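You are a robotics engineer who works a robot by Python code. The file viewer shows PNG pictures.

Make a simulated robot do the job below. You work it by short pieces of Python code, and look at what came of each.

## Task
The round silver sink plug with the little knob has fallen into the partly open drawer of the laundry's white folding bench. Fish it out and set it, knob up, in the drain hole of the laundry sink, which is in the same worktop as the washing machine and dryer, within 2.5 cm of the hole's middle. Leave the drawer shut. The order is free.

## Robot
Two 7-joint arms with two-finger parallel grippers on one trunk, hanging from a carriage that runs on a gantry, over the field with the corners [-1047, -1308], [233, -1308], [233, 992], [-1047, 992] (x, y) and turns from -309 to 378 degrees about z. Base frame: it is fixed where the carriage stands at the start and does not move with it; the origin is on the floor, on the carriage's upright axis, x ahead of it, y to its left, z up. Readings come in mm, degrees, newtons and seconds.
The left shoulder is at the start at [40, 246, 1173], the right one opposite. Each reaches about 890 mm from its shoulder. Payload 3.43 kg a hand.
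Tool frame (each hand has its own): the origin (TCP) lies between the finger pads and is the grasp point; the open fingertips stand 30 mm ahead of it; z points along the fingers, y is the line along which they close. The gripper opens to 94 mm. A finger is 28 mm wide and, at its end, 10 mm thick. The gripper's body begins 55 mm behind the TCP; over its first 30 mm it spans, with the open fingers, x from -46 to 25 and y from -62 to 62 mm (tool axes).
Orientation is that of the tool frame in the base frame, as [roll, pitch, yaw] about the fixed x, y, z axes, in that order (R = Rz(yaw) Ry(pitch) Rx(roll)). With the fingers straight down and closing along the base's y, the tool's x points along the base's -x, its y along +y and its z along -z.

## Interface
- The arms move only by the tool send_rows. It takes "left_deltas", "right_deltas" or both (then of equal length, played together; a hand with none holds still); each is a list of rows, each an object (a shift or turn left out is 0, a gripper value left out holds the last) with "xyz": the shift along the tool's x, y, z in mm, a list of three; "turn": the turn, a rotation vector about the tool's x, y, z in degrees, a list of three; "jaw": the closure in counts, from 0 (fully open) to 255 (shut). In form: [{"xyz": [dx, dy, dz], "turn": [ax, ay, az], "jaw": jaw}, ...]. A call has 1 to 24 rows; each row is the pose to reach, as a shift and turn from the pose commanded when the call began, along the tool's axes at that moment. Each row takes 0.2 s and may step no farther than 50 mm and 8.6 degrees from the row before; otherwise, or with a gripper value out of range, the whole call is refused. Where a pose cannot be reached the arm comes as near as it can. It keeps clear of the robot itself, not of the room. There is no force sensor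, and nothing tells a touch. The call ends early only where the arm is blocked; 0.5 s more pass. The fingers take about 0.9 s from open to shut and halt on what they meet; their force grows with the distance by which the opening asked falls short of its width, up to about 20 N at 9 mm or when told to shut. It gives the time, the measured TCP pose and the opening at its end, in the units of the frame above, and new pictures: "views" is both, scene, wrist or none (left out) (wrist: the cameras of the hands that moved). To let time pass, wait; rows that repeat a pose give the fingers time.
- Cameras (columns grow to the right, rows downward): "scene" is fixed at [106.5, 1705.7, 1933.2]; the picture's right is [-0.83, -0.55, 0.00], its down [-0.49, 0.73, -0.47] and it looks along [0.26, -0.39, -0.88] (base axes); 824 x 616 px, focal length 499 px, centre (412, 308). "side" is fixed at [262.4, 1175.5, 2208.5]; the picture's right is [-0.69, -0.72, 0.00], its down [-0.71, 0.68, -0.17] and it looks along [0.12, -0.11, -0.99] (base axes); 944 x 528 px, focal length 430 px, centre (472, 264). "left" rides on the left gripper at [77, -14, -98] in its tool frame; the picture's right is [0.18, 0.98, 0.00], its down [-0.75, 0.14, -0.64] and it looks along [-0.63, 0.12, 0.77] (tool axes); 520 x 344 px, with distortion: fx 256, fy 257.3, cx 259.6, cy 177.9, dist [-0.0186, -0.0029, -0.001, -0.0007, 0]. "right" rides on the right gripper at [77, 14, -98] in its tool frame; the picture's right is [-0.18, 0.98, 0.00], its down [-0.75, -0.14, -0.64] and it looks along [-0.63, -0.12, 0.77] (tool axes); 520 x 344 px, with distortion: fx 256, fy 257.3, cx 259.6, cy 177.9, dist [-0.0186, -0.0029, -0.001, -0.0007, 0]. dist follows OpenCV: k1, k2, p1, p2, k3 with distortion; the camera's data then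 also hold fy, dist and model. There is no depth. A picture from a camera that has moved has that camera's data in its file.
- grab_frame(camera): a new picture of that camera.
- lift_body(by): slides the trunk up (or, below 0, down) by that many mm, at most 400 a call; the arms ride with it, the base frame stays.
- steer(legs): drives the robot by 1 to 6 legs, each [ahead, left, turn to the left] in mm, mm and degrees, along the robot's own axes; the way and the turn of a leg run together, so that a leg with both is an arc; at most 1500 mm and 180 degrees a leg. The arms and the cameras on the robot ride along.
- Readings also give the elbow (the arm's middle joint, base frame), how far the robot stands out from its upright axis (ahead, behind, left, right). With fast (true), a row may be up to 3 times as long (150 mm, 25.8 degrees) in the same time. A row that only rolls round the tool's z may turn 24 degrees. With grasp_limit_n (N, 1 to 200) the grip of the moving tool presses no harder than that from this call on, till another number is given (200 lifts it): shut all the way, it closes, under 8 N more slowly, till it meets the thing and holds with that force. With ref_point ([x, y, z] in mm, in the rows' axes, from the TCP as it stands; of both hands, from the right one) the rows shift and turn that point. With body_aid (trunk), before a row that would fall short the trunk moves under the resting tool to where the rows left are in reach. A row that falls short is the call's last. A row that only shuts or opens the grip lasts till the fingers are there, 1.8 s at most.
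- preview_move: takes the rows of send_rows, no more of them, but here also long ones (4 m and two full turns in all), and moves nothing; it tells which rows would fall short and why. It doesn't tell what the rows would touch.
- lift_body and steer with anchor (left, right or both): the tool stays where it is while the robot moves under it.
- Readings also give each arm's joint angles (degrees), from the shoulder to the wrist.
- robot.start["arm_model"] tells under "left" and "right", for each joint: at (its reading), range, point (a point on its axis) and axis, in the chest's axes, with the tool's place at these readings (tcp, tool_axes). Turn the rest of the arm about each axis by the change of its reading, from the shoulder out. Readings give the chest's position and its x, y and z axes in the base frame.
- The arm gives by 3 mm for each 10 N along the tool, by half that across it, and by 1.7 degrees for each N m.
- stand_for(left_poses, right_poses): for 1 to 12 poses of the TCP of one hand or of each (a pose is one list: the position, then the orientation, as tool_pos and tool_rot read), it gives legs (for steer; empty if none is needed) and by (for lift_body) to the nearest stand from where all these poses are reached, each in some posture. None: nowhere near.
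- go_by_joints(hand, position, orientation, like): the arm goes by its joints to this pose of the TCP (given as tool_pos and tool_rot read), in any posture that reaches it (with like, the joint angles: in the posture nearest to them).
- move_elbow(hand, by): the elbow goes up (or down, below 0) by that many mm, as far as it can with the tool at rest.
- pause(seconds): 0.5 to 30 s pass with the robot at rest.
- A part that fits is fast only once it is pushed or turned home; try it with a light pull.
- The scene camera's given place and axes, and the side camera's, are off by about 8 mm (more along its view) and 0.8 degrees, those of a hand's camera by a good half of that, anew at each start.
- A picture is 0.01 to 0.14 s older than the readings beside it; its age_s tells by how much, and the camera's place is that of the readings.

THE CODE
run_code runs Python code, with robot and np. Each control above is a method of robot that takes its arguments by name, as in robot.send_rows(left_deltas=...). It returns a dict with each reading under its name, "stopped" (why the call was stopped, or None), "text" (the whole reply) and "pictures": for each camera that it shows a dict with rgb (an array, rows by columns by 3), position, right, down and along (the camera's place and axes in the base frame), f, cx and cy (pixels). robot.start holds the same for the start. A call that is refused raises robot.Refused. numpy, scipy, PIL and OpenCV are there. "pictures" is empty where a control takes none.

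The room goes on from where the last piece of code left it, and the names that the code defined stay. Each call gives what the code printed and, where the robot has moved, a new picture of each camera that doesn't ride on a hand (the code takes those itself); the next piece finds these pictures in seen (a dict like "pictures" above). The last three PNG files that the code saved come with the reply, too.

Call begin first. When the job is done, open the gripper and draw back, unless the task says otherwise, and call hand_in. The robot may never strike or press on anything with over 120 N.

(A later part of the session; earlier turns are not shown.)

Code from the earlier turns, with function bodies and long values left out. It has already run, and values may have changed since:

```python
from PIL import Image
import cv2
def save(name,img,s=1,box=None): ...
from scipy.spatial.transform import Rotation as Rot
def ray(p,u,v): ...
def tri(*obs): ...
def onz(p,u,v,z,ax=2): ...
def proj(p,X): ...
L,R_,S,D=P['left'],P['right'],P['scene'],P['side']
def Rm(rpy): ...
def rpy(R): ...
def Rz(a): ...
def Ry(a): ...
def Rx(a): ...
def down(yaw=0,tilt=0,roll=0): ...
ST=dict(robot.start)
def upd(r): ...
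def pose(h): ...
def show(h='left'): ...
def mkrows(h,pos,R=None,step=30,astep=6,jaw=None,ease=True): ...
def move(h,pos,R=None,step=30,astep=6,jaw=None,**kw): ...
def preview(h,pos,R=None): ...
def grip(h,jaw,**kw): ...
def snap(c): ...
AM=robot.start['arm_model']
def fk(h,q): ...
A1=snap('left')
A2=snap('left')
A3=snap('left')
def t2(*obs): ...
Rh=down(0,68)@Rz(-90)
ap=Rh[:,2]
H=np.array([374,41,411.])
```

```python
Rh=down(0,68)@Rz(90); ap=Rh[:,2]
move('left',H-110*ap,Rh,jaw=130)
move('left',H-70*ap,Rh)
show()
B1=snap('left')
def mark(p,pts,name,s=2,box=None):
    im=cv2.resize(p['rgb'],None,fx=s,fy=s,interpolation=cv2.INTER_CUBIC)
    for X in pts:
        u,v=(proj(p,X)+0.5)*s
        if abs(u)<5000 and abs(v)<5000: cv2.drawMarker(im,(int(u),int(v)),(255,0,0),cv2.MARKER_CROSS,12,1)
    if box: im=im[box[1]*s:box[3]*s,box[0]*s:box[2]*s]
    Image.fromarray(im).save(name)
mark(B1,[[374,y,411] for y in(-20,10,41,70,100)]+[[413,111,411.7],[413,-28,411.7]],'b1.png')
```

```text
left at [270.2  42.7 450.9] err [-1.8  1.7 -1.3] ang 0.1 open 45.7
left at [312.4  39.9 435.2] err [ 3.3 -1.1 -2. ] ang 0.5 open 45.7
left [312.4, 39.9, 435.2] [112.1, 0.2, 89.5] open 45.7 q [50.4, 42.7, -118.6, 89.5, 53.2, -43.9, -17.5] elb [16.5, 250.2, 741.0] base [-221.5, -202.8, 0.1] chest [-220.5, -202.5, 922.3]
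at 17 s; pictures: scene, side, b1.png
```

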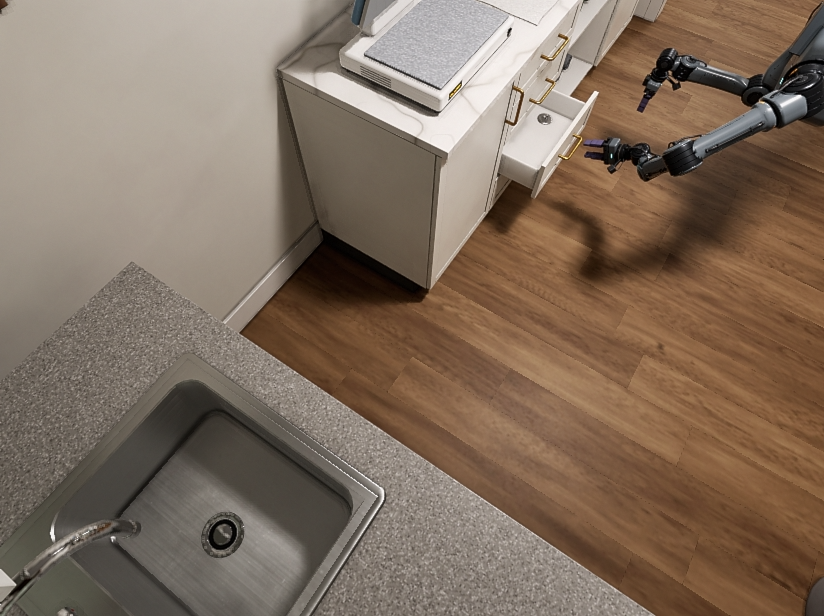

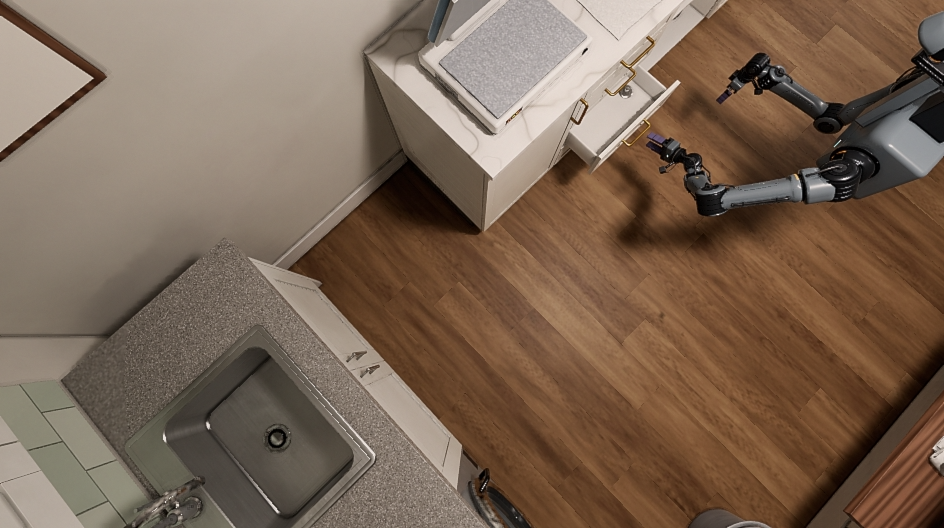

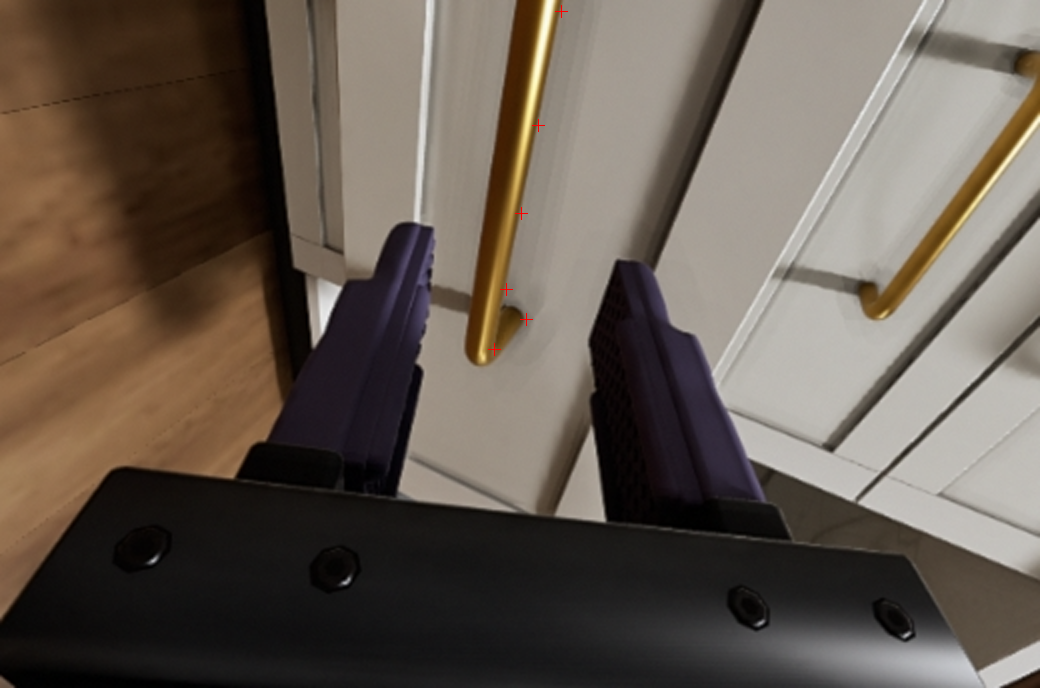

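```python
from scipy.optimize import least_squares
p,R=pose('left');o=ST['left_opening']/2
mark(B1,[p+R@np.array([x,y,z]) for x in(-14,14) for y in(-o,o) for z in(30,0)],'b1.png',4,(140,80,400,280))
def adj(p,c):
    # c: 3 shift (camera axes), 3 rot deg (camera axes)
    M=np.array([p['right'],p['down'],p['along']]).T
    M2=M@Rot.from_rotvec(c[3:6],degrees=True).as_matrix()
    q=dict(p);q['position']=p['position']+M@c[:3];q['right'],q['down'],q['along']=M2.T
    return q
tracks=[[(L,358,59),(A1,586,372),(A3,464,279)],
[(L,121,12),(A1,435,350),(A2,581,299),(B1,510,320)],
[(L,665,162),(A2,977,423)],[(L,655,192),(A2,963,436)],
[(A2,392,212),(A3,128,166),(B1,345,281)],
[(A2,862,294),(A3,649,256),(L,614,78)],
[(A2,465,386),(L,98,209)],
[(A2,429,238),(A3,148,192)],
[(A2,845,308),(A3,616,268),(L,570,78)],
]
def bundle(tracks,sig=(5,.5)):
    X0=np.array([t2(*t)[0] for t in tracks])
    def res(v):
        c=v[:6];X=v[6:].reshape(-1,3);r=[]
        for t,x in zip(tracks,X):
            for p,u,w in t: r+=list((proj(adj(p,c),x)-np.array([u/2-.25,w/2-.25]))/0.8)
        return np.r_[r,c[:3]/sig[0],c[3:]/sig[1]]
    s=least_squares(res,np.r_[np.zeros(6),X0.ravel()],loss='soft_l1')
    return s.x[:6],s.x[6:].reshape(-1,3),res(s.x)
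c,X,rr=bundle(tracks);print(c.round(2));print(X.round(1));print(rr.round(1))
```

```text
[ 6.2  -6.08  2.1  -0.73 -0.51 -0.25]
[[ 413.5  113.9  409.7]
 [ 413.1  -26.3  407.9]
 [ 409.7  289.8  503.1]
 [ 425.6  290.3  503. ]
 [ 420.2 -207.1  299. ]
 [ 411.   289.6  319.1]
 [ 571.2 -110.8  371.7]
 [ 409.8 -162.4  357.9]
 [ 410.8  251.1  354.4]]
[-0.000e+00  0.000e+00  3.000e-01 -3.000e-01 -2.000e-01  2.000e-01
 -7.000e-01  3.000e-01  6.000e-01 -1.000e+00 -5.000e-01 -1.200e+00
  6.000e-01 -7.000e-01  1.000e-01 -2.000e-01 -2.000e-01  3.000e-01
  1.000e-01 -2.000e-01 -2.000e-01  3.000e-01 -5.000e-01  1.000e-01
  5.700e+00  1.200e+00 -4.000e-01  1.058e+02 -3.000e-01  1.000e-01
 -8.000e-01  4.000e-01  9.000e-01 -4.000e-01  0.000e+00 -1.000e-01
 -0.000e+00  0.000e+00 -1.000e-01  6.000e-01  1.000e-01 -5.000e-01
 -1.000e-01 -2.000e-01 -5.000e-01  4.000e-01  4.000e-01 -2.000e-01
  1.200e+00 -1.200e+00  4.000e-01 -1.500e+00 -1.000e+00 -5.000e-01]
at 17 s; pictures: b1.png
```

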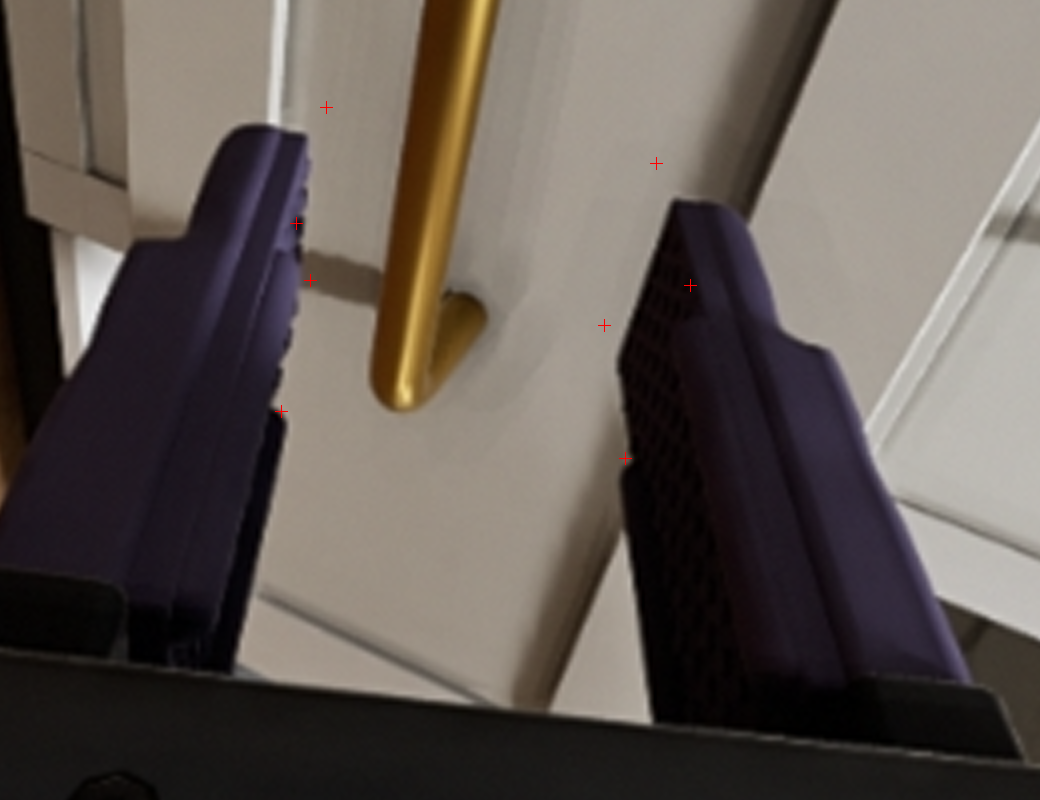

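```python
tracks[4]=tracks[4][:2]
c,X,rr=bundle(tracks);print(c.round(2));print(X.round(1));print(np.abs(rr).max())
for (u,v) in [(536,5),(518,125),(500,220),(486,320)]:
    print(onz(B1,u/2,v/2,374,0),onz(adj(B1,c),u/2,v/2,374,0))
H=np.array([374,41,406.])
move('left',H-12*ap,Rh,step=15)
B2=snap('left')
p,R=pose('left')
mark(B2,[[374,y,406] for y in(-20,10,41,70,100)]+[p],'b1.png')
```

```text
[ 5.23 -1.5   2.69  0.19 -0.41  0.02]
[[ 412.   113.3  407.4]
 [ 410.8  -26.4  408. ]
 [ 410.5  290.7  501.4]
 [ 426.6  291.2  501. ]
 [ 407.  -203.4  314.4]
 [ 408.4  290.1  317.5]
 [ 568.1 -111.6  368.9]
 [ 406.4 -162.7  356.5]
 [ 408.7  251.3  352.8]]
1.0452553845422188
[374.   99.8 403.9] [374.  100.9 408.3]
[374.   68.2 404.8] [374.   70.3 408.9]
[374.   35.9 404.2] [374.   38.9 408.2]
[374.   -7.4 405.6] [374.   -3.2 409.3]
left at [360.   40.5 411.2] err [-2.9 -0.5  0.7] ang 0.1 open 45.7
at 18 s; pictures: scene, side, b1.png
```

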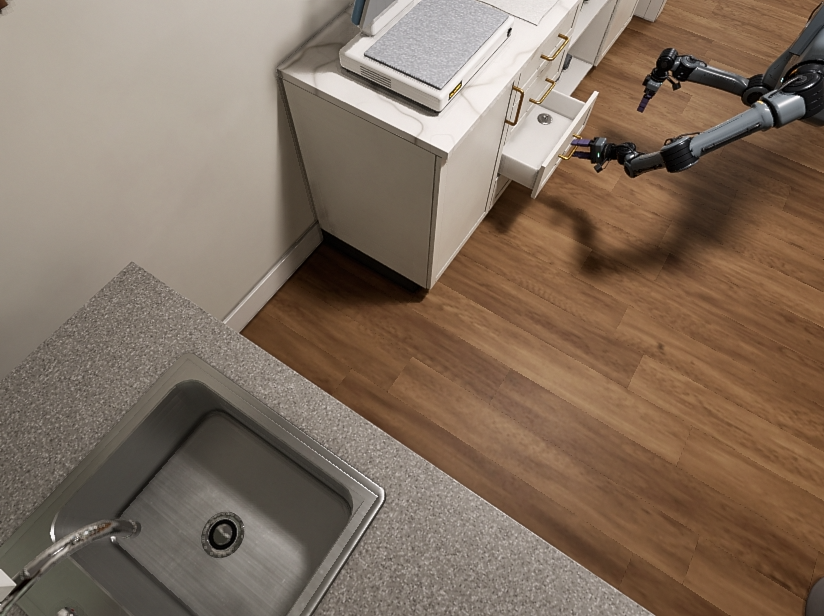

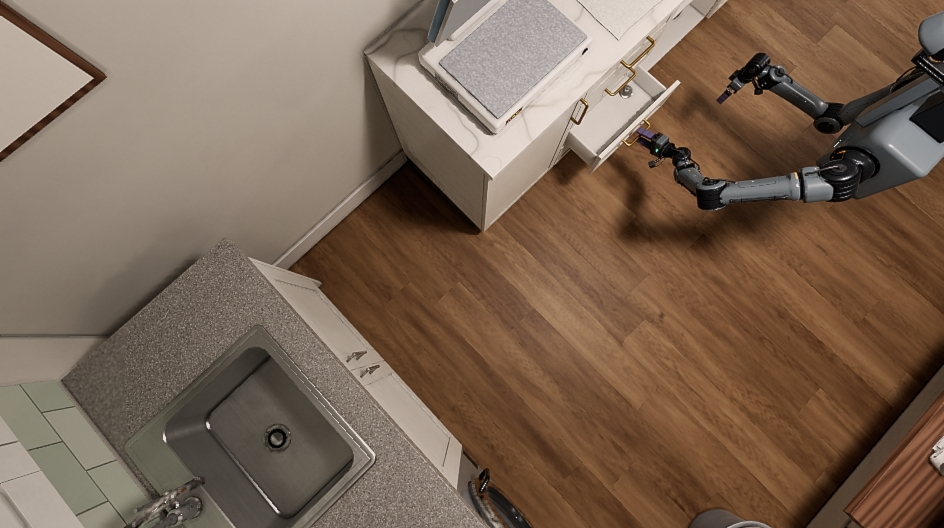

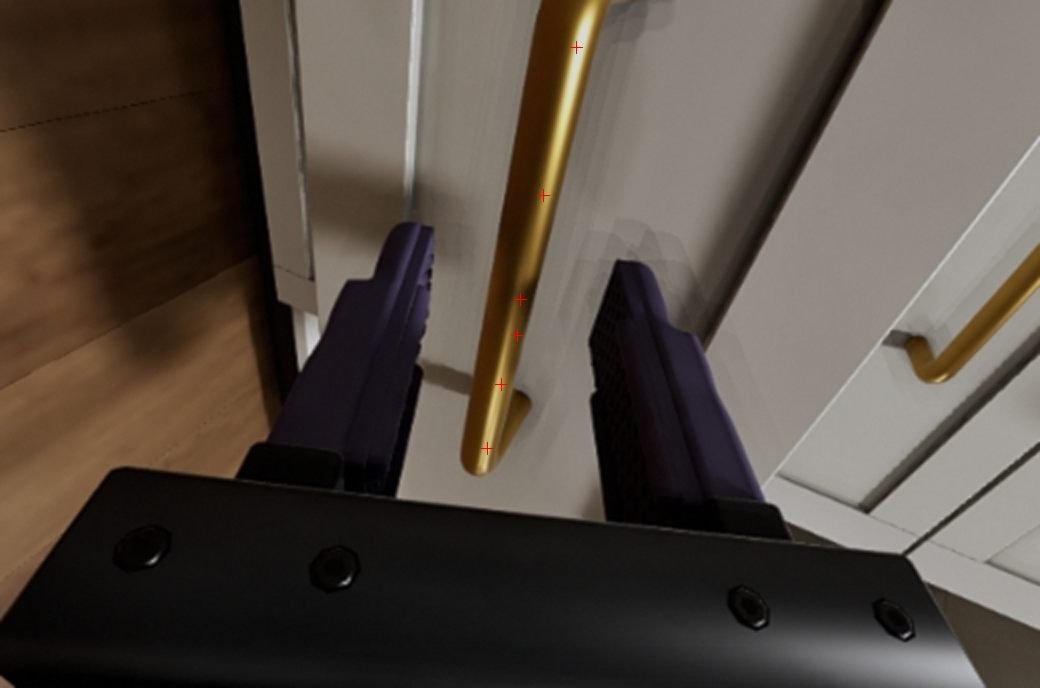

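```python
H=np.array([374,41,404.5])
move('left',H-7*ap,Rh,step=10)
grip('left',255)
show()
p,R=pose('left');G0=p.copy()
move('left',p+[-50,0,0],R,step=6)
B3=snap('left');save('b1.png',B3['rgb'],2)
```

```text
left at [367.8  40.6 408. ] err [ 0.3 -0.4  0.9] ang 0.1 open 45.7
opening 11.9
left [366.6, 40.3, 407.7] [112.2, 0.1, 90.2] open 11.9 q [49.1, 37.0, -113.0, 75.2, 41.9, -39.2, -7.9] elb [31.9, 224.3, 727.6] base [-221.5, -202.8, 0.1] chest [-221.0, -202.9, 922.2]
left at [321.6  41.6 407. ] err [ 5.   1.3 -0.7] ang 0.3 open 11.9
at 23 s; pictures: scene, side, b1.png
```

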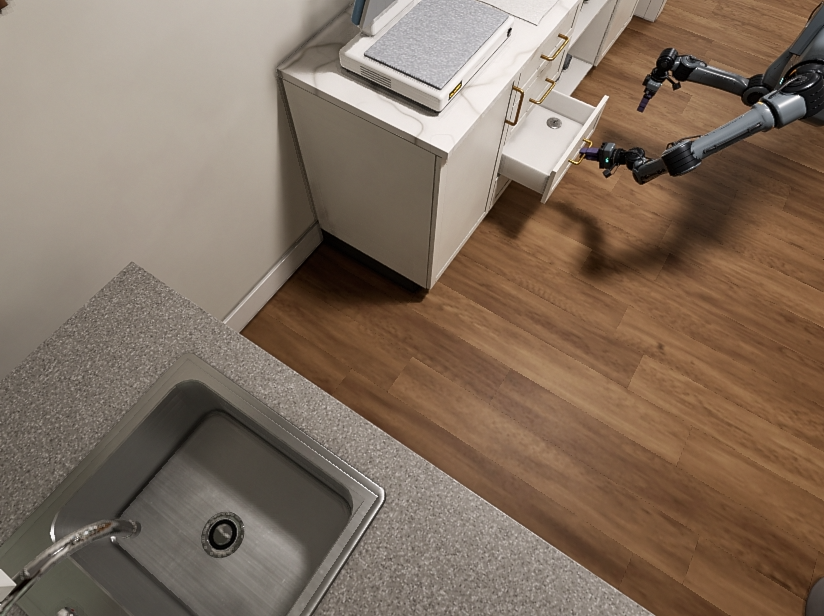

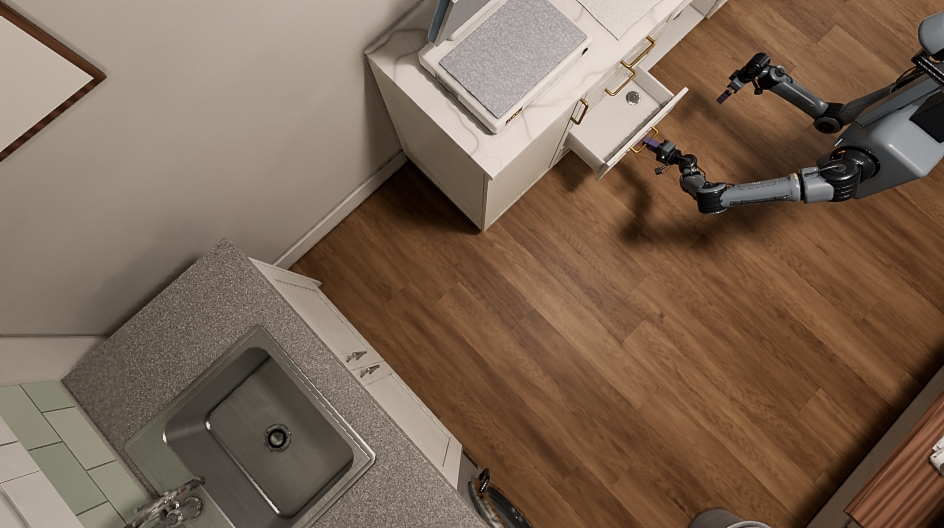

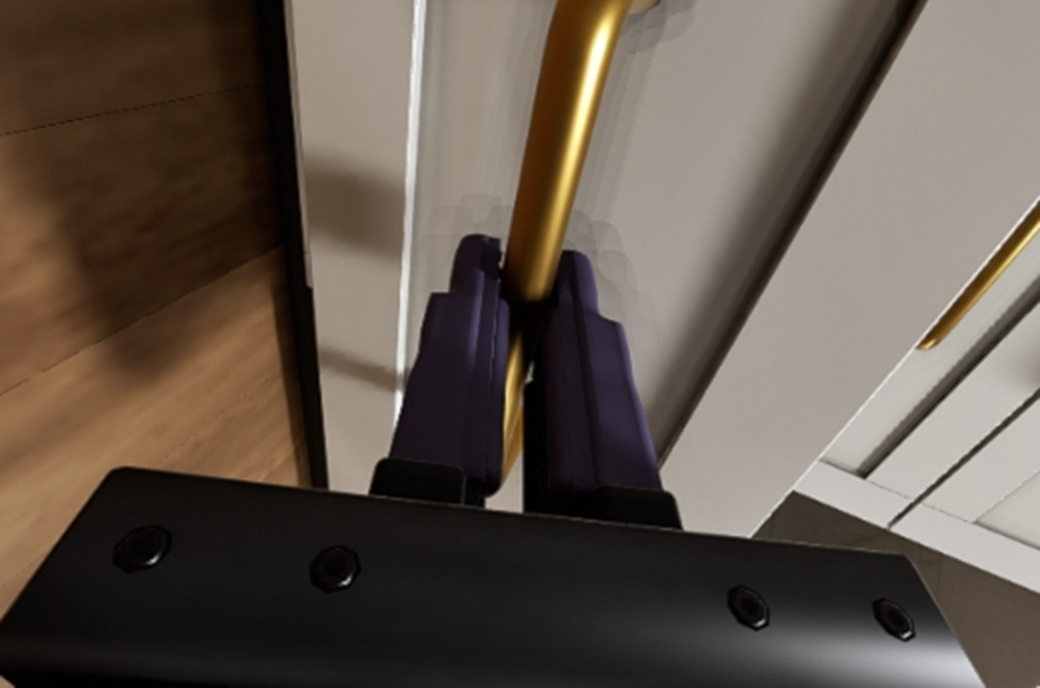

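```python
for i in range(3):
    p,R=pose('left')
    r=upd(robot.send_rows(left_deltas=[{'xyz':(R.T@np.array([-5.*k,0,0])).tolist()} for k in (1,2,3)]))
    p2,_=pose('left');print(p2,p2-p,ST['left_opening'])
    if p[0]-p2[0]<9: break
B4=snap('left');save('b1.png',B4['rgb'],2)
```

```text
[304.8  40.6 407. ] [-16.8  -1.    0. ] 11.9
[289.1  39.7 407.7] [-15.7  -0.9   0.7] 11.9
[274.2  41.4 408.1] [-14.9   1.7   0.4] 11.9
at 26 s; pictures: scene, side, b1.png
```

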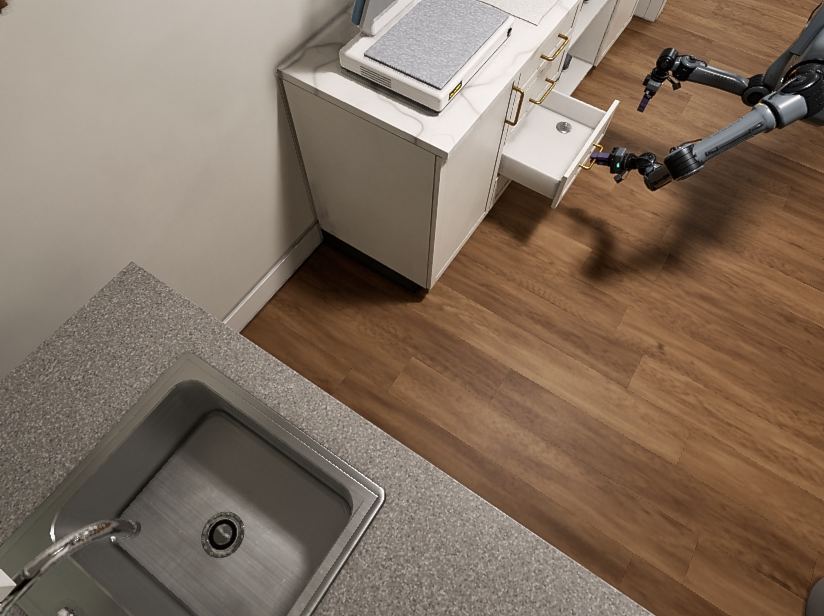

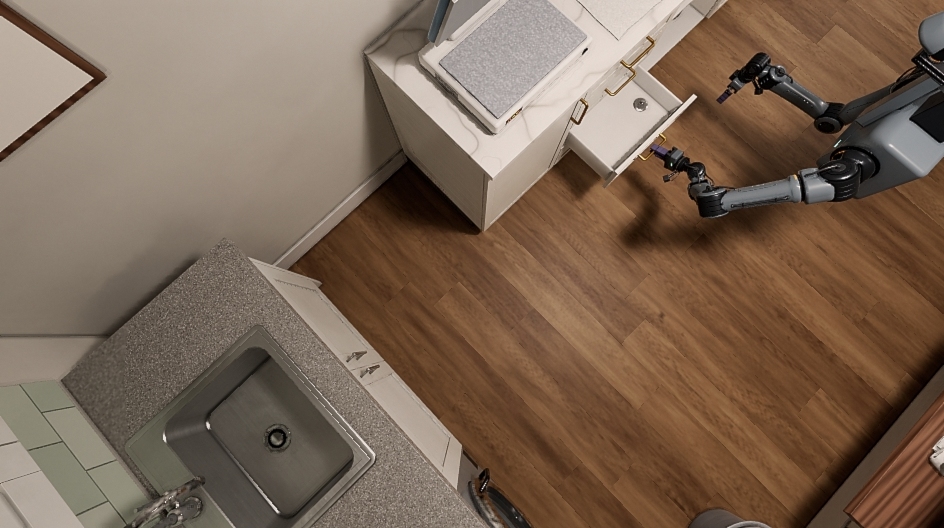

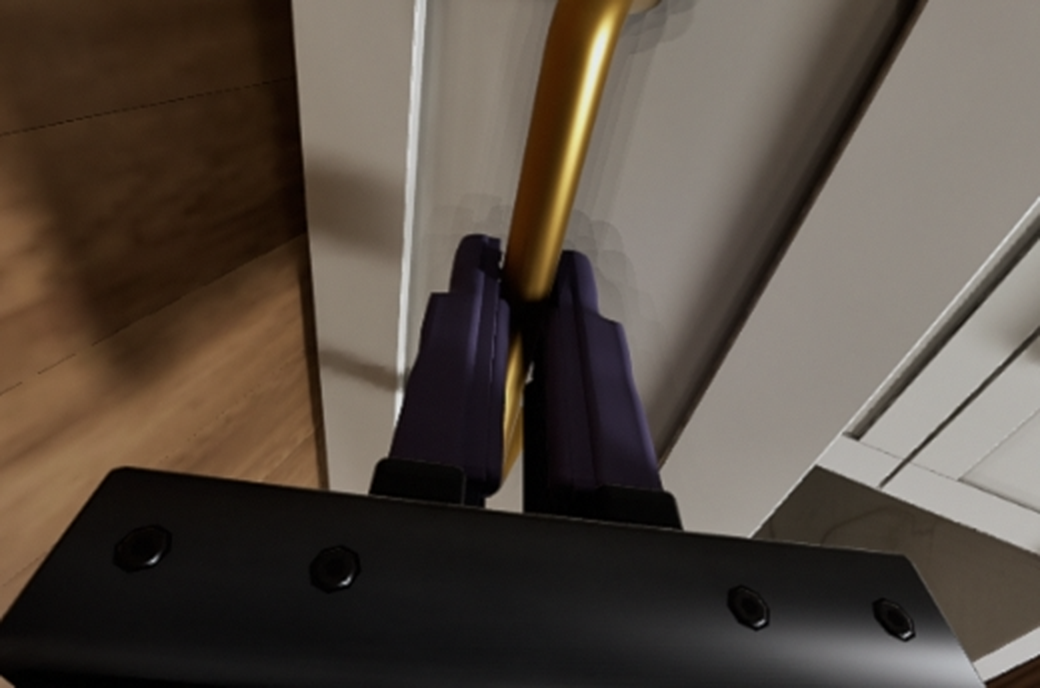

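```python
grip('left',130)
p,R=pose('left')
move('left',p-65*ap,Rh,step=20)
upd(robot.lift_body(by=170)); show()
preview('left',[330,-60,640],down(0,10))
```

```text
opening 45.8
left at [214.6  41.5 433.9] err [ 2.1 -0.4  0.6] ang 0.2 open 45.8
left [213.8, 41.8, 602.1] [112.0, 0.0, 90.2] open 45.8 q [37.1, 46.6, -115.2, 99.5, 71.8, -39.9, -37.0] elb [-37.6, 270.0, 883.7] base [-221.6, -202.8, -0.0] chest [-221.5, -203.5, 1092.0]
every row is in reach
at 31 s; pictures: scene, side
```

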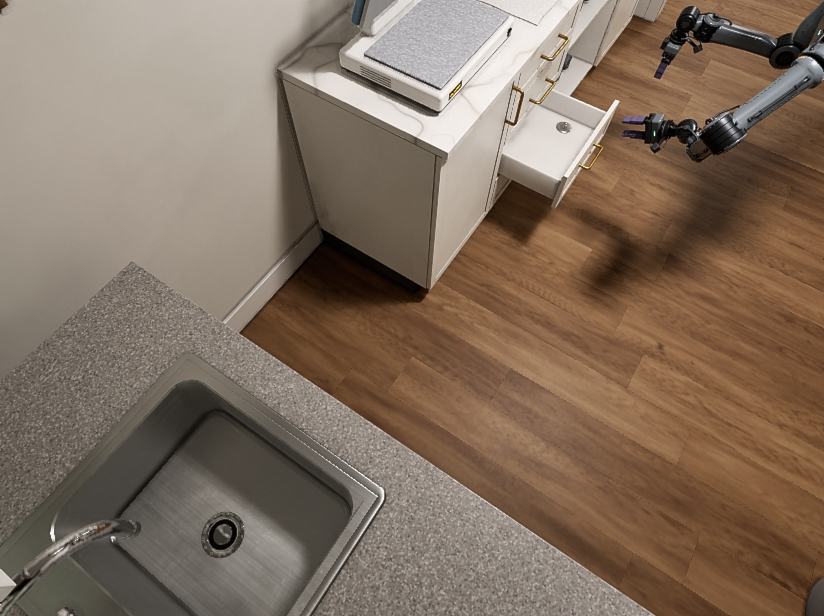

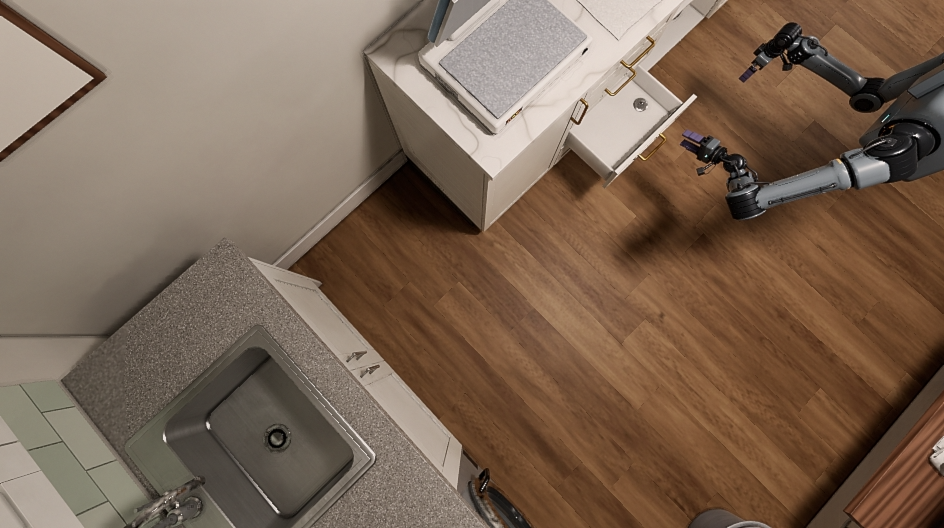

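```python
move('left',[270,20,620],down(0,10))
show()
upd(robot.steer(legs=[[140,-130,0]]));show();show('right')
C1=snap('left')
move('left',[430,-20,580],down(0,0))
C2=snap('left')
move('left',[430,-115,570],down(0,0))
C3=snap('left')
save('a1.png',C1['rgb'],2);save('a2.png',C2['rgb'],2);save('a3.png',C3['rgb'],2)
```

```text
left at [269.7  19.8 622.1] err [-0.3 -0.2  2.1] ang 0.3 open 45.8
left [269.7, 19.8, 622.1] [179.8, 10.1, 179.7] open 45.8 q [4.7, -0.2, -1.3, 98.2, -9.1, -92.9, 10.2] elb [-121.5, 40.4, 754.9] base [-221.5, -202.8, 0.1] chest [-220.7, -203.6, 1092.8]
left [408.2, -112.7, 621.9] [179.7, 10.1, 179.4] open 45.8 q [4.8, 0.0, -1.5, 98.2, -9.0, -92.9, 10.3] elb [16.6, -89.0, 756.3] base [-83.4, -334.3, -0.0] chest [-84.0, -333.2, 1092.5]
right [376.4, -537.6, 576.7] [179.9, 0.0, 179.8] open 94.0 q [5.2, -0.3, -6.7, 91.2, 3.1, -96.3, 3.6] elb [15.9, -578.2, 758.7] base [-83.4, -334.3, -0.0] chest [-84.0, -333.2, 1092.5]
left at [430.3 -17.1 579.1] err [ 0.3  2.9 -0.9] ang 0.1 open 45.8
left at [ 430.7 -115.6  569.8] err [ 0.7 -0.6 -0.2] ang 0.1 open 45.8
at 41 s; pictures: scene, side, a1.png, a2.png, a3.png
```

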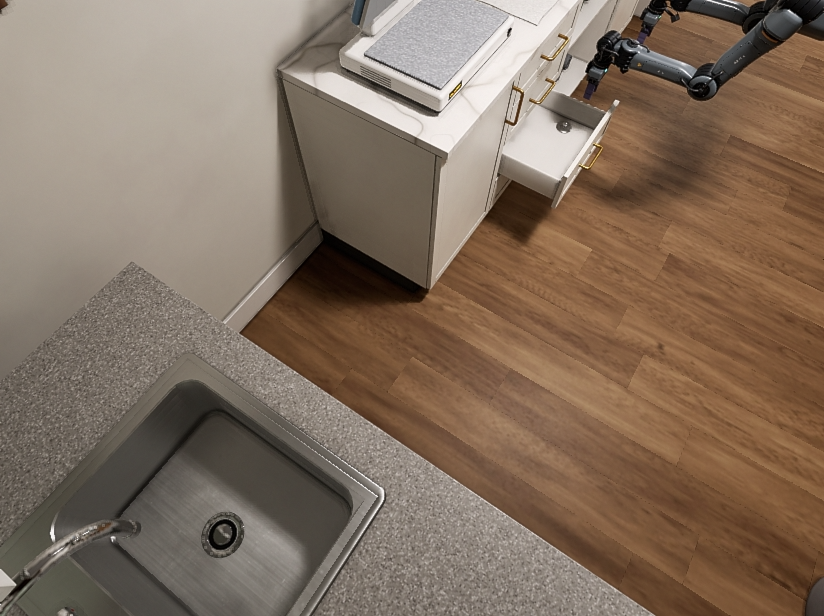

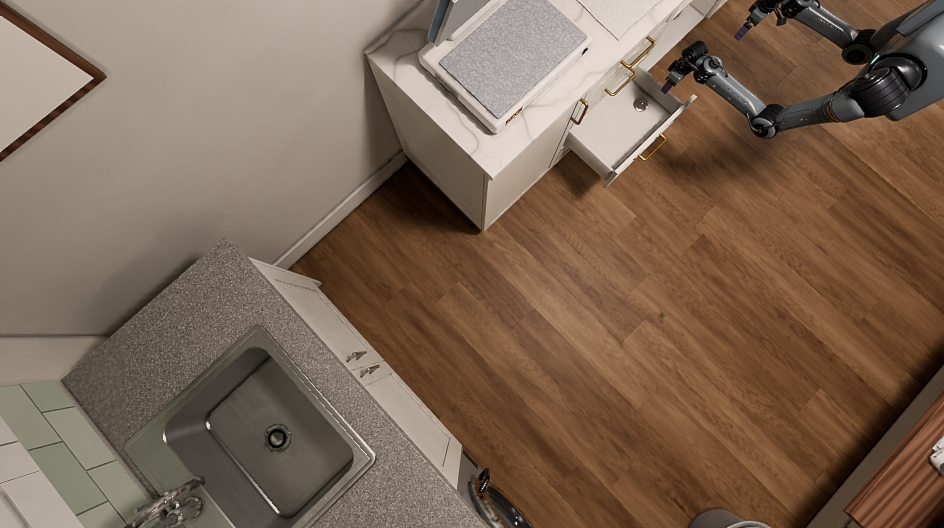

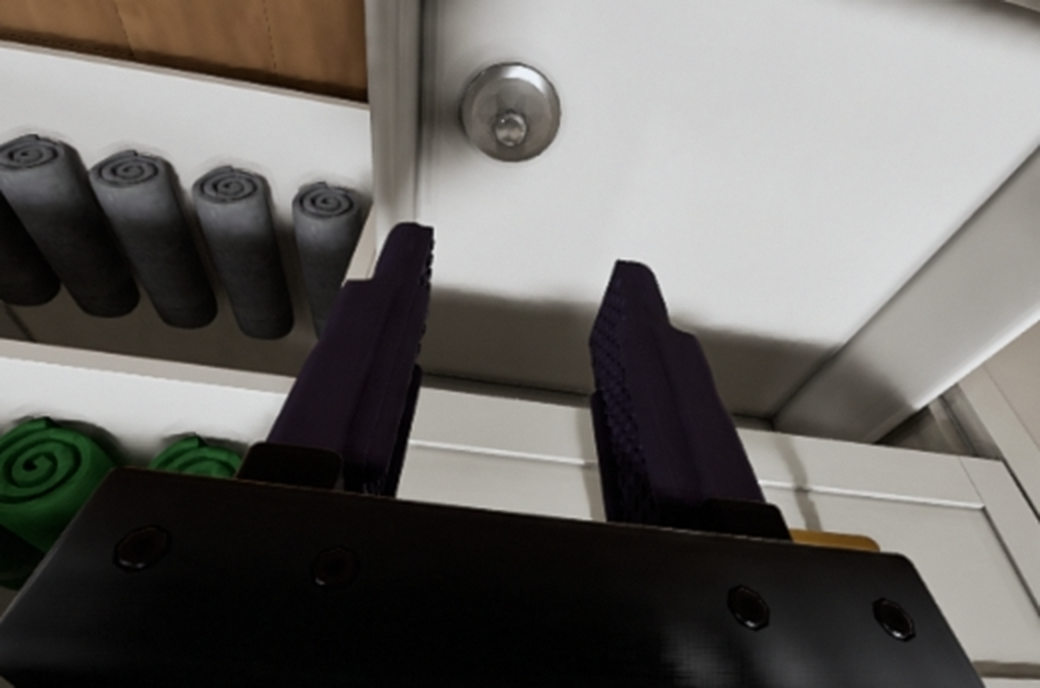

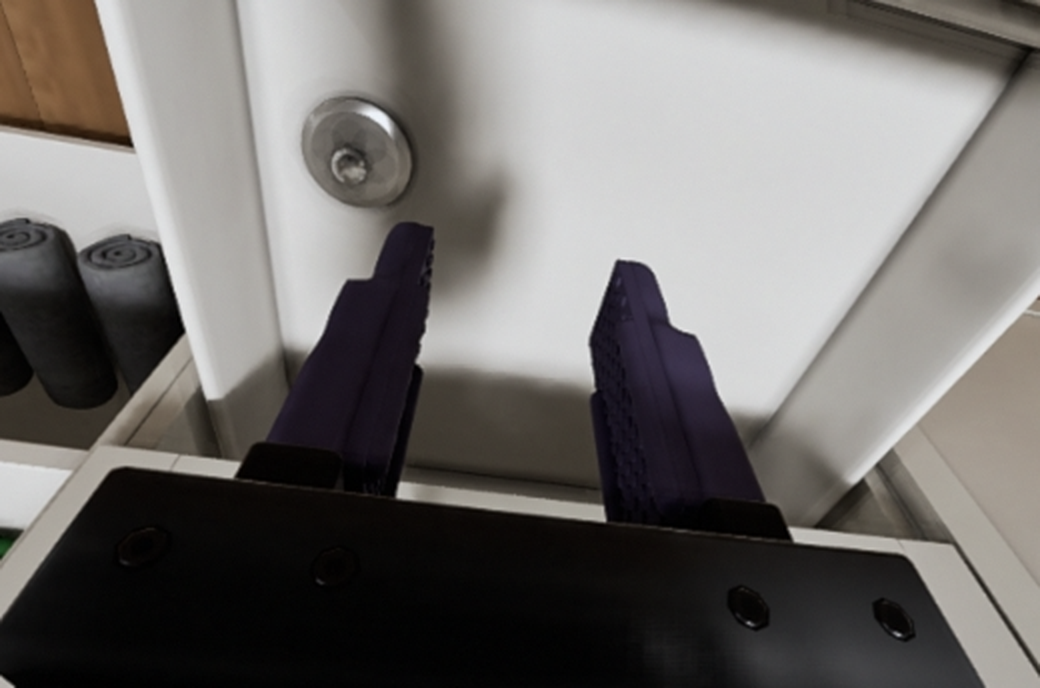

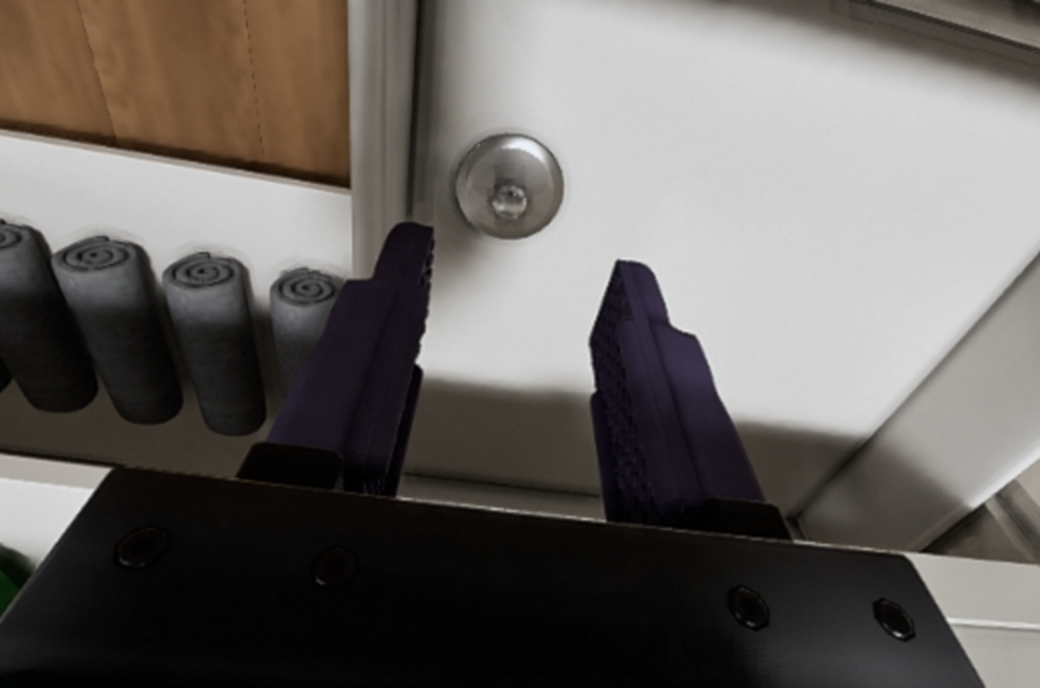

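```python
kn=[(C1,510,129),(C2,349,166),(C3,509,203)]
dc=[(C1,510,112),(C2,357,151),(C3,509,186)]
print(t2(*kn),t2(*dc))
print(t2(*[(adj(p,c),u,v) for p,u,v in kn]),t2(*[(adj(p,c),u,v) for p,u,v in dc]))
ims=[]
for p,u,v in dc:
    a=p['rgb'][int(v/2)-36:int(v/2)+36,int(u/2)-36:int(u/2)+36]
    ims.append(cv2.resize(a,None,fx=6,fy=6,interpolation=cv2.INTER_CUBIC))
Image.fromarray(np.hstack(ims)).save('b1.png')
for u,v in[(455,186),(564,188),(509,133),(509,239)]: print(onz(adj(C3,c),u/2,v/2,345))
for u,v in[(492,203),(527,203)]: print(onz(adj(C3,c),u/2,v/2,365))
# wall top
print([onz(adj(C3,c),u/2,v/2,z) for z in(470,) for u,v in[(350,20),(352,200),(375,20),(385,200)]])
print([onz(adj(C2,c),u/2,v/2,z) for z in(470,) for u,v in[(100,20),(200,380),(125,20),(218,380)]])
```

```text
(array([ 478.5, -113.6,  373.6]), [1.2, 0.2, 1.3]) (array([ 477.3, -114.4,  351.5]), [1.0, 0.2, 1.1])
(array([ 477.3, -110.8,  371. ]), [0.9, 0.3, 1.3]) (array([ 475.9, -111.6,  349. ]), [0.8, 0.4, 1.1])
[ 485.  -144.3  345. ]
[473.6 -75.6 345. ]
[ 446.9 -115.9  345. ]
[ 515.1 -104.2  345. ]
[ 483.2 -119.8  365. ]
[479.3 -98.8 365. ]
[array([ 385.2, -176.2,  470. ]), array([ 446.7, -176.8,  470. ]), array([ 383.7, -168.3,  470. ]), array([ 444.3, -163.9,  470. ])]
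[array([ 400.4, -167.3,  470. ]), array([ 569.8, -168.2,  470. ]), array([ 399. , -158.6,  470. ]), array([ 567.9, -158.3,  470. ])]
at 41 s; pictures: b1.png
```

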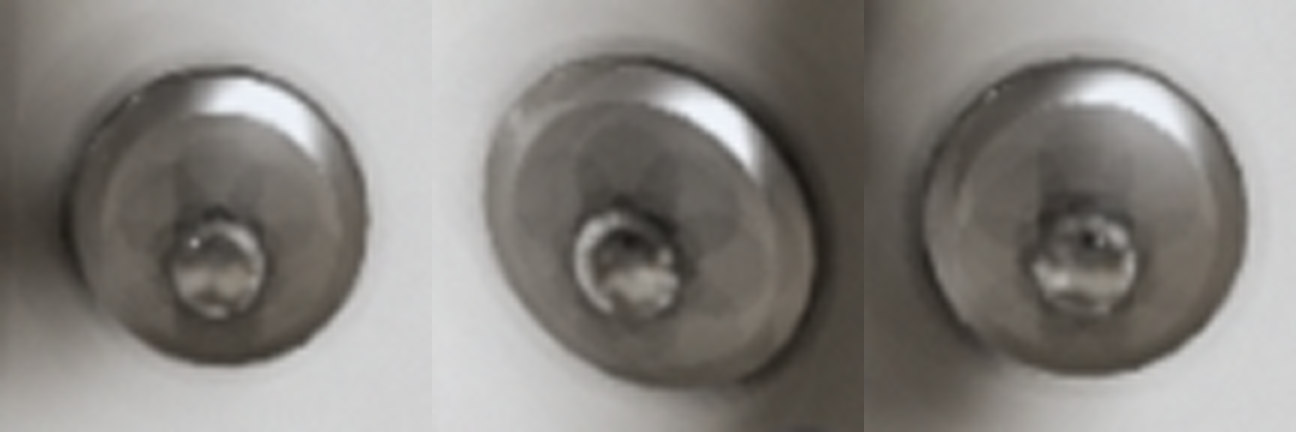

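```python
Rg=down(-90,15);ag=Rg[:,2];print(Rg.round(2))
K=np.array([477,-111,371.])
move('left',[450,-50,680],down(0,0),step=40)
upd(robot.lift_body(by=-110));show()
preview('left',K-190*ag,Rg)
```

```text
[[-0.    1.    0.  ]
 [ 0.97  0.   -0.26]
 [-0.26  0.   -0.97]]
left at [446.3 -67.7 652.4] err [ -3.7 -17.7 -27.6] ang 0.0 open 45.8
left [445.0, -66.9, 542.7] [-180.0, 0.0, -179.9] open 45.8 q [21.4, -6.0, 18.8, 83.9, -44.5, -107.4, 27.8] elb [109.0, -112.1, 681.2] base [-83.2, -334.4, -0.0] chest [-82.9, -334.2, 983.2]
left hand would fall short: row 1, 2, 3, 4, 5, 6, 7, 8, 9, 10, 11, 12 (row 1: the arm would meet the robot's body; short by 3.0 mm and 8.0 degrees; another posture of the arm reaches the last pose; with body_aid the robot looks for a place from which the rows are in reach)
at 44 s; pictures: scene, side
```

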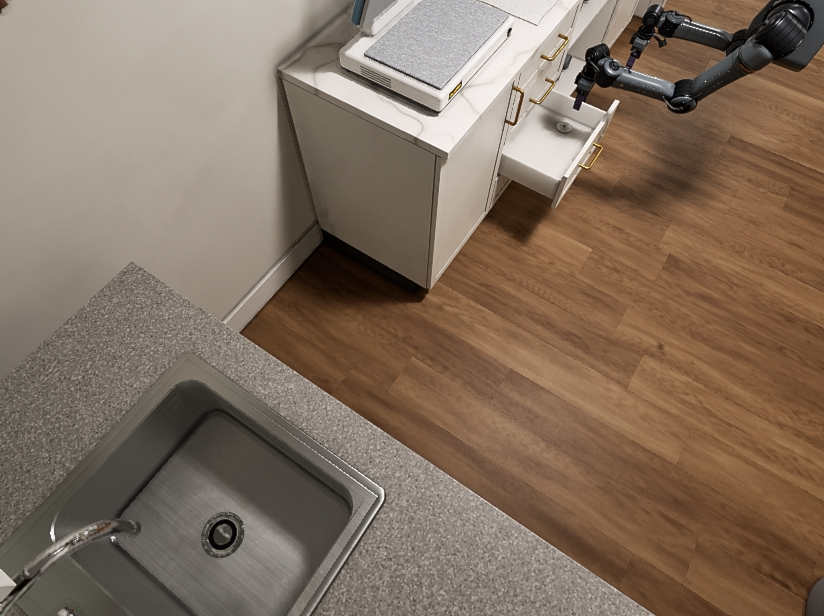

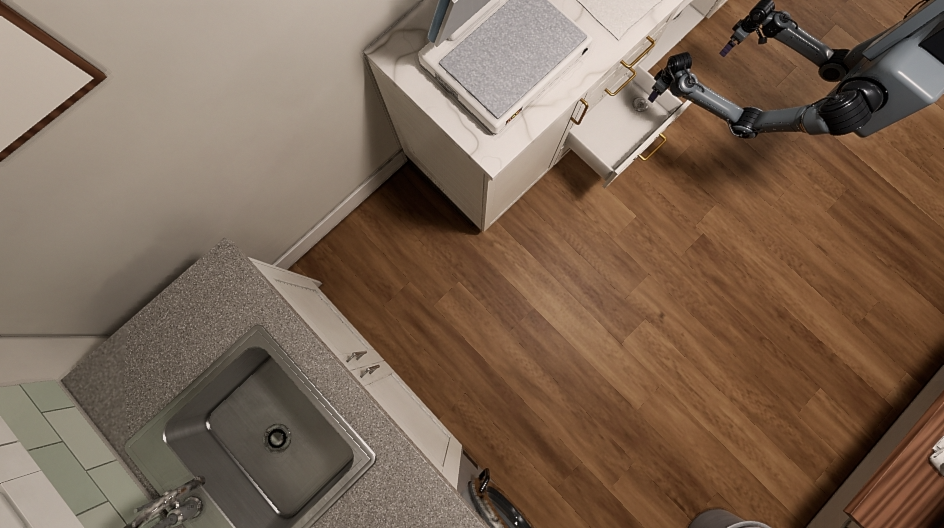

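```python
upd(robot.move_elbow(hand='left',by=90));show()
preview('left',K-170*ag,Rg)
```

```text
left [444.8, -67.2, 542.2] [-180.0, 0.1, -180.0] open 45.8 q [27.0, -10.0, 29.8, 78.2, -70.2, -112.4, 45.3] elb [134.7, -133.6, 694.7] base [-83.2, -334.4, -0.0] chest [-84.0, -333.2, 981.1]
left hand would fall short: row 1, 2, 3, 4, 5, 6, 7, 8, 9, 10, 11, 12 (row 1: the arm would meet the robot's body; short by 3.0 mm and 8.0 degrees; another posture of the arm reaches the last pose; with body_aid the robot looks for a place from which the rows are in reach)
at 45 s; pictures: scene, side
```

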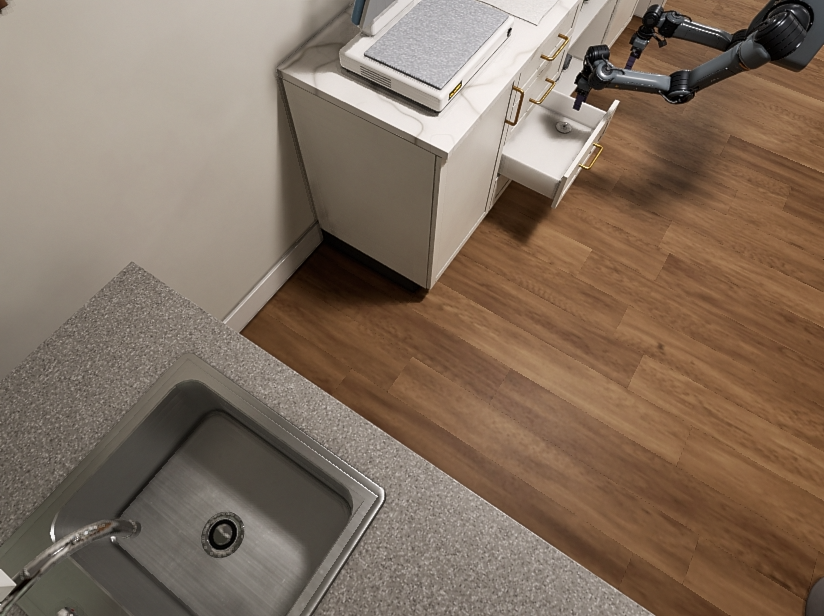

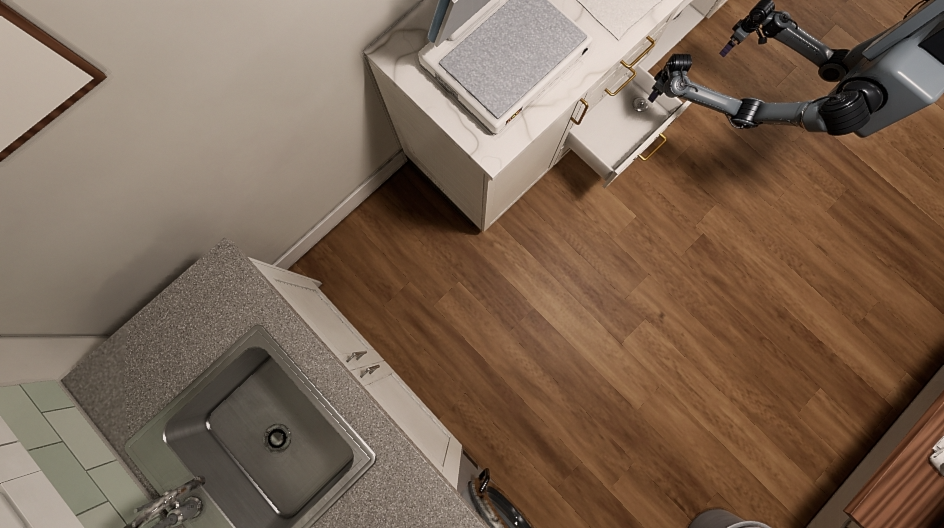

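```python
def chest():
    return np.array(ST['chest position'],float),np.array(ST['chest axes'],float).T
def ik(h,pos,R,q0=None,ch=None,w=0.02):
    cp,cR=ch if ch is not None else chest()
    pl=cR.T@(np.array(pos)-cp);Rl=cR.T@R
    rg=np.array(AM[h]['range']);q0=np.array(ST[h+'_joint angles'] if q0 is None else q0,float)
    def res(q):
        p,Rr,_=fk(h,q)
        return np.r_[p-pl,5*Rot.from_matrix(Rr.T@Rl).as_rotvec(degrees=True),w*(q-q0)]
    s=least_squares(res,np.clip(q0,rg[:,0]+.1,rg[:,1]-.1),bounds=(rg[:,0],rg[:,1]))
    p,Rr,pts=fk(h,s.x)
    return s.x.round(1),round(np.linalg.norm(s.fun[:6]),1),(pts@cR.T+cp).round()
for d in (170,15):
    q,e,pts=ik('left',K-d*ag,Rg,[30,15,-30,70,0,-80,-60]);print(q,e,pts[[3,4,5]].tolist())
p,R=pose('left')
preview('left',p,down(0,12))
preview('left',p,down(0,12,-15))
preview('left',p,down(0,12,15))
```

```text
[  26.1   -7.8   22.6   77.    -8.6 -103.6  -98.3] 0.0 [[131.0, -122.0, 691.0], [402.0, -33.0, 704.0], [477.0, -18.0, 719.0]]
[ 28.7  -0.2  15.4  44.7 -27.3 -74.3 -76.8] 0.0 [[147.0, -81.0, 699.0], [404.0, -36.0, 585.0], [477.0, -58.0, 569.0]]
every row is in reach
left hand would fall short: row 3 (row 3: the arm would meet the robot's body; short by 0.0 mm and 3.0 degrees; another posture of the arm reaches the last pose; with body_aid the robot looks for a place from which the rows are in reach)
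every row is in reach
at 45 s; pictures: scene, side
```

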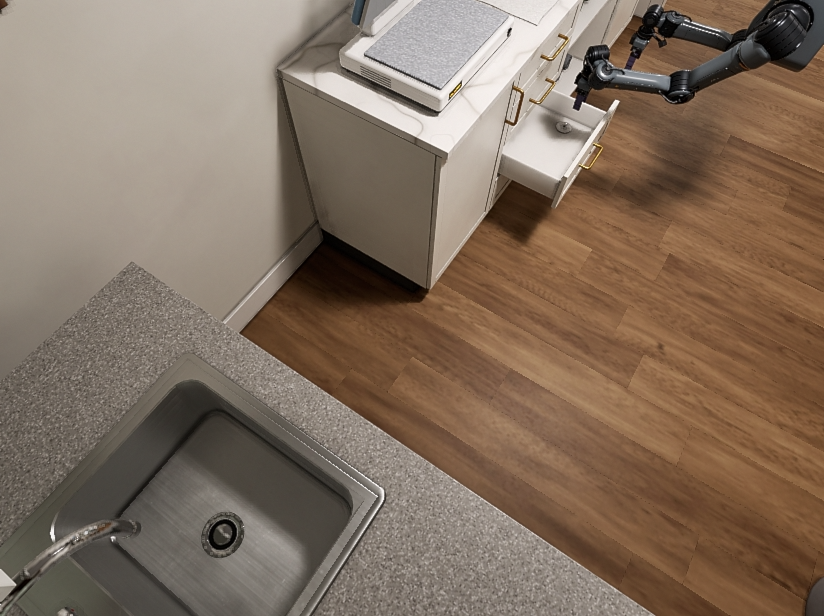

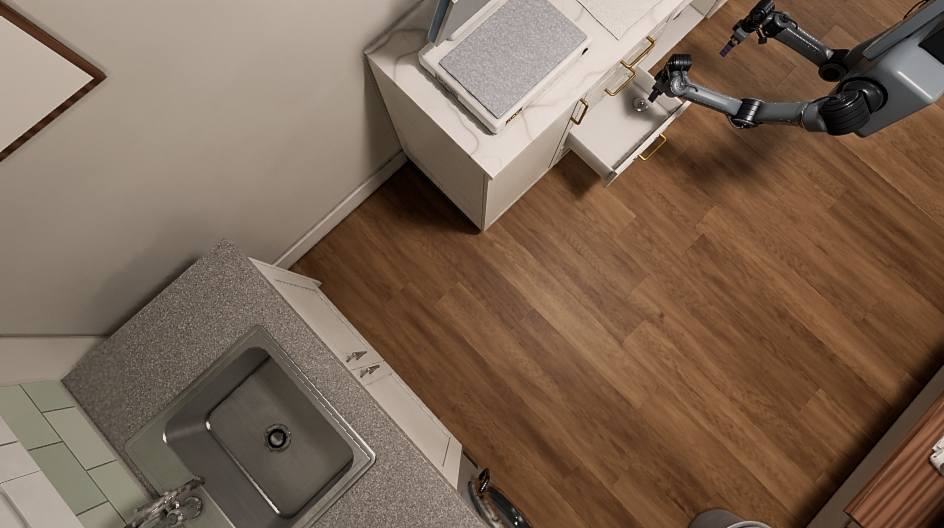

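```python
def wprows(h,wps):
    p0,R0_=pose(h)
    return [{'xyz':(R0_.T@(np.array(p,float)-p0)).tolist(),'turn':Rot.from_matrix(R0_.T@R).as_rotvec(degrees=True).tolist()} for p,R in wps]
def prevw(h,wps):
    r=robot.preview_move(**{h+'_deltas':wprows(h,wps)});print(r['text'][:500])
prevw('left',[([460,-67,540],down(0,18)),([465,-67,530],down(-30,18)),([470,-67,520],down(-60,16)),(K-140*ag,Rg),(K-80*ag,Rg),(K-15*ag,Rg)])
prevw('left',[([460,-67,540],down(0,18)),([465,-67,530],down(0,18)@Rz(45)),([470,-67,520],down(0,18)@Rz(90)),(K-140*ag,Rg),(K-80*ag,Rg),(K-15*ag,Rg)])
```

```text
every row is in reach
every row is in reach
at 45 s; pictures: scene, side
```

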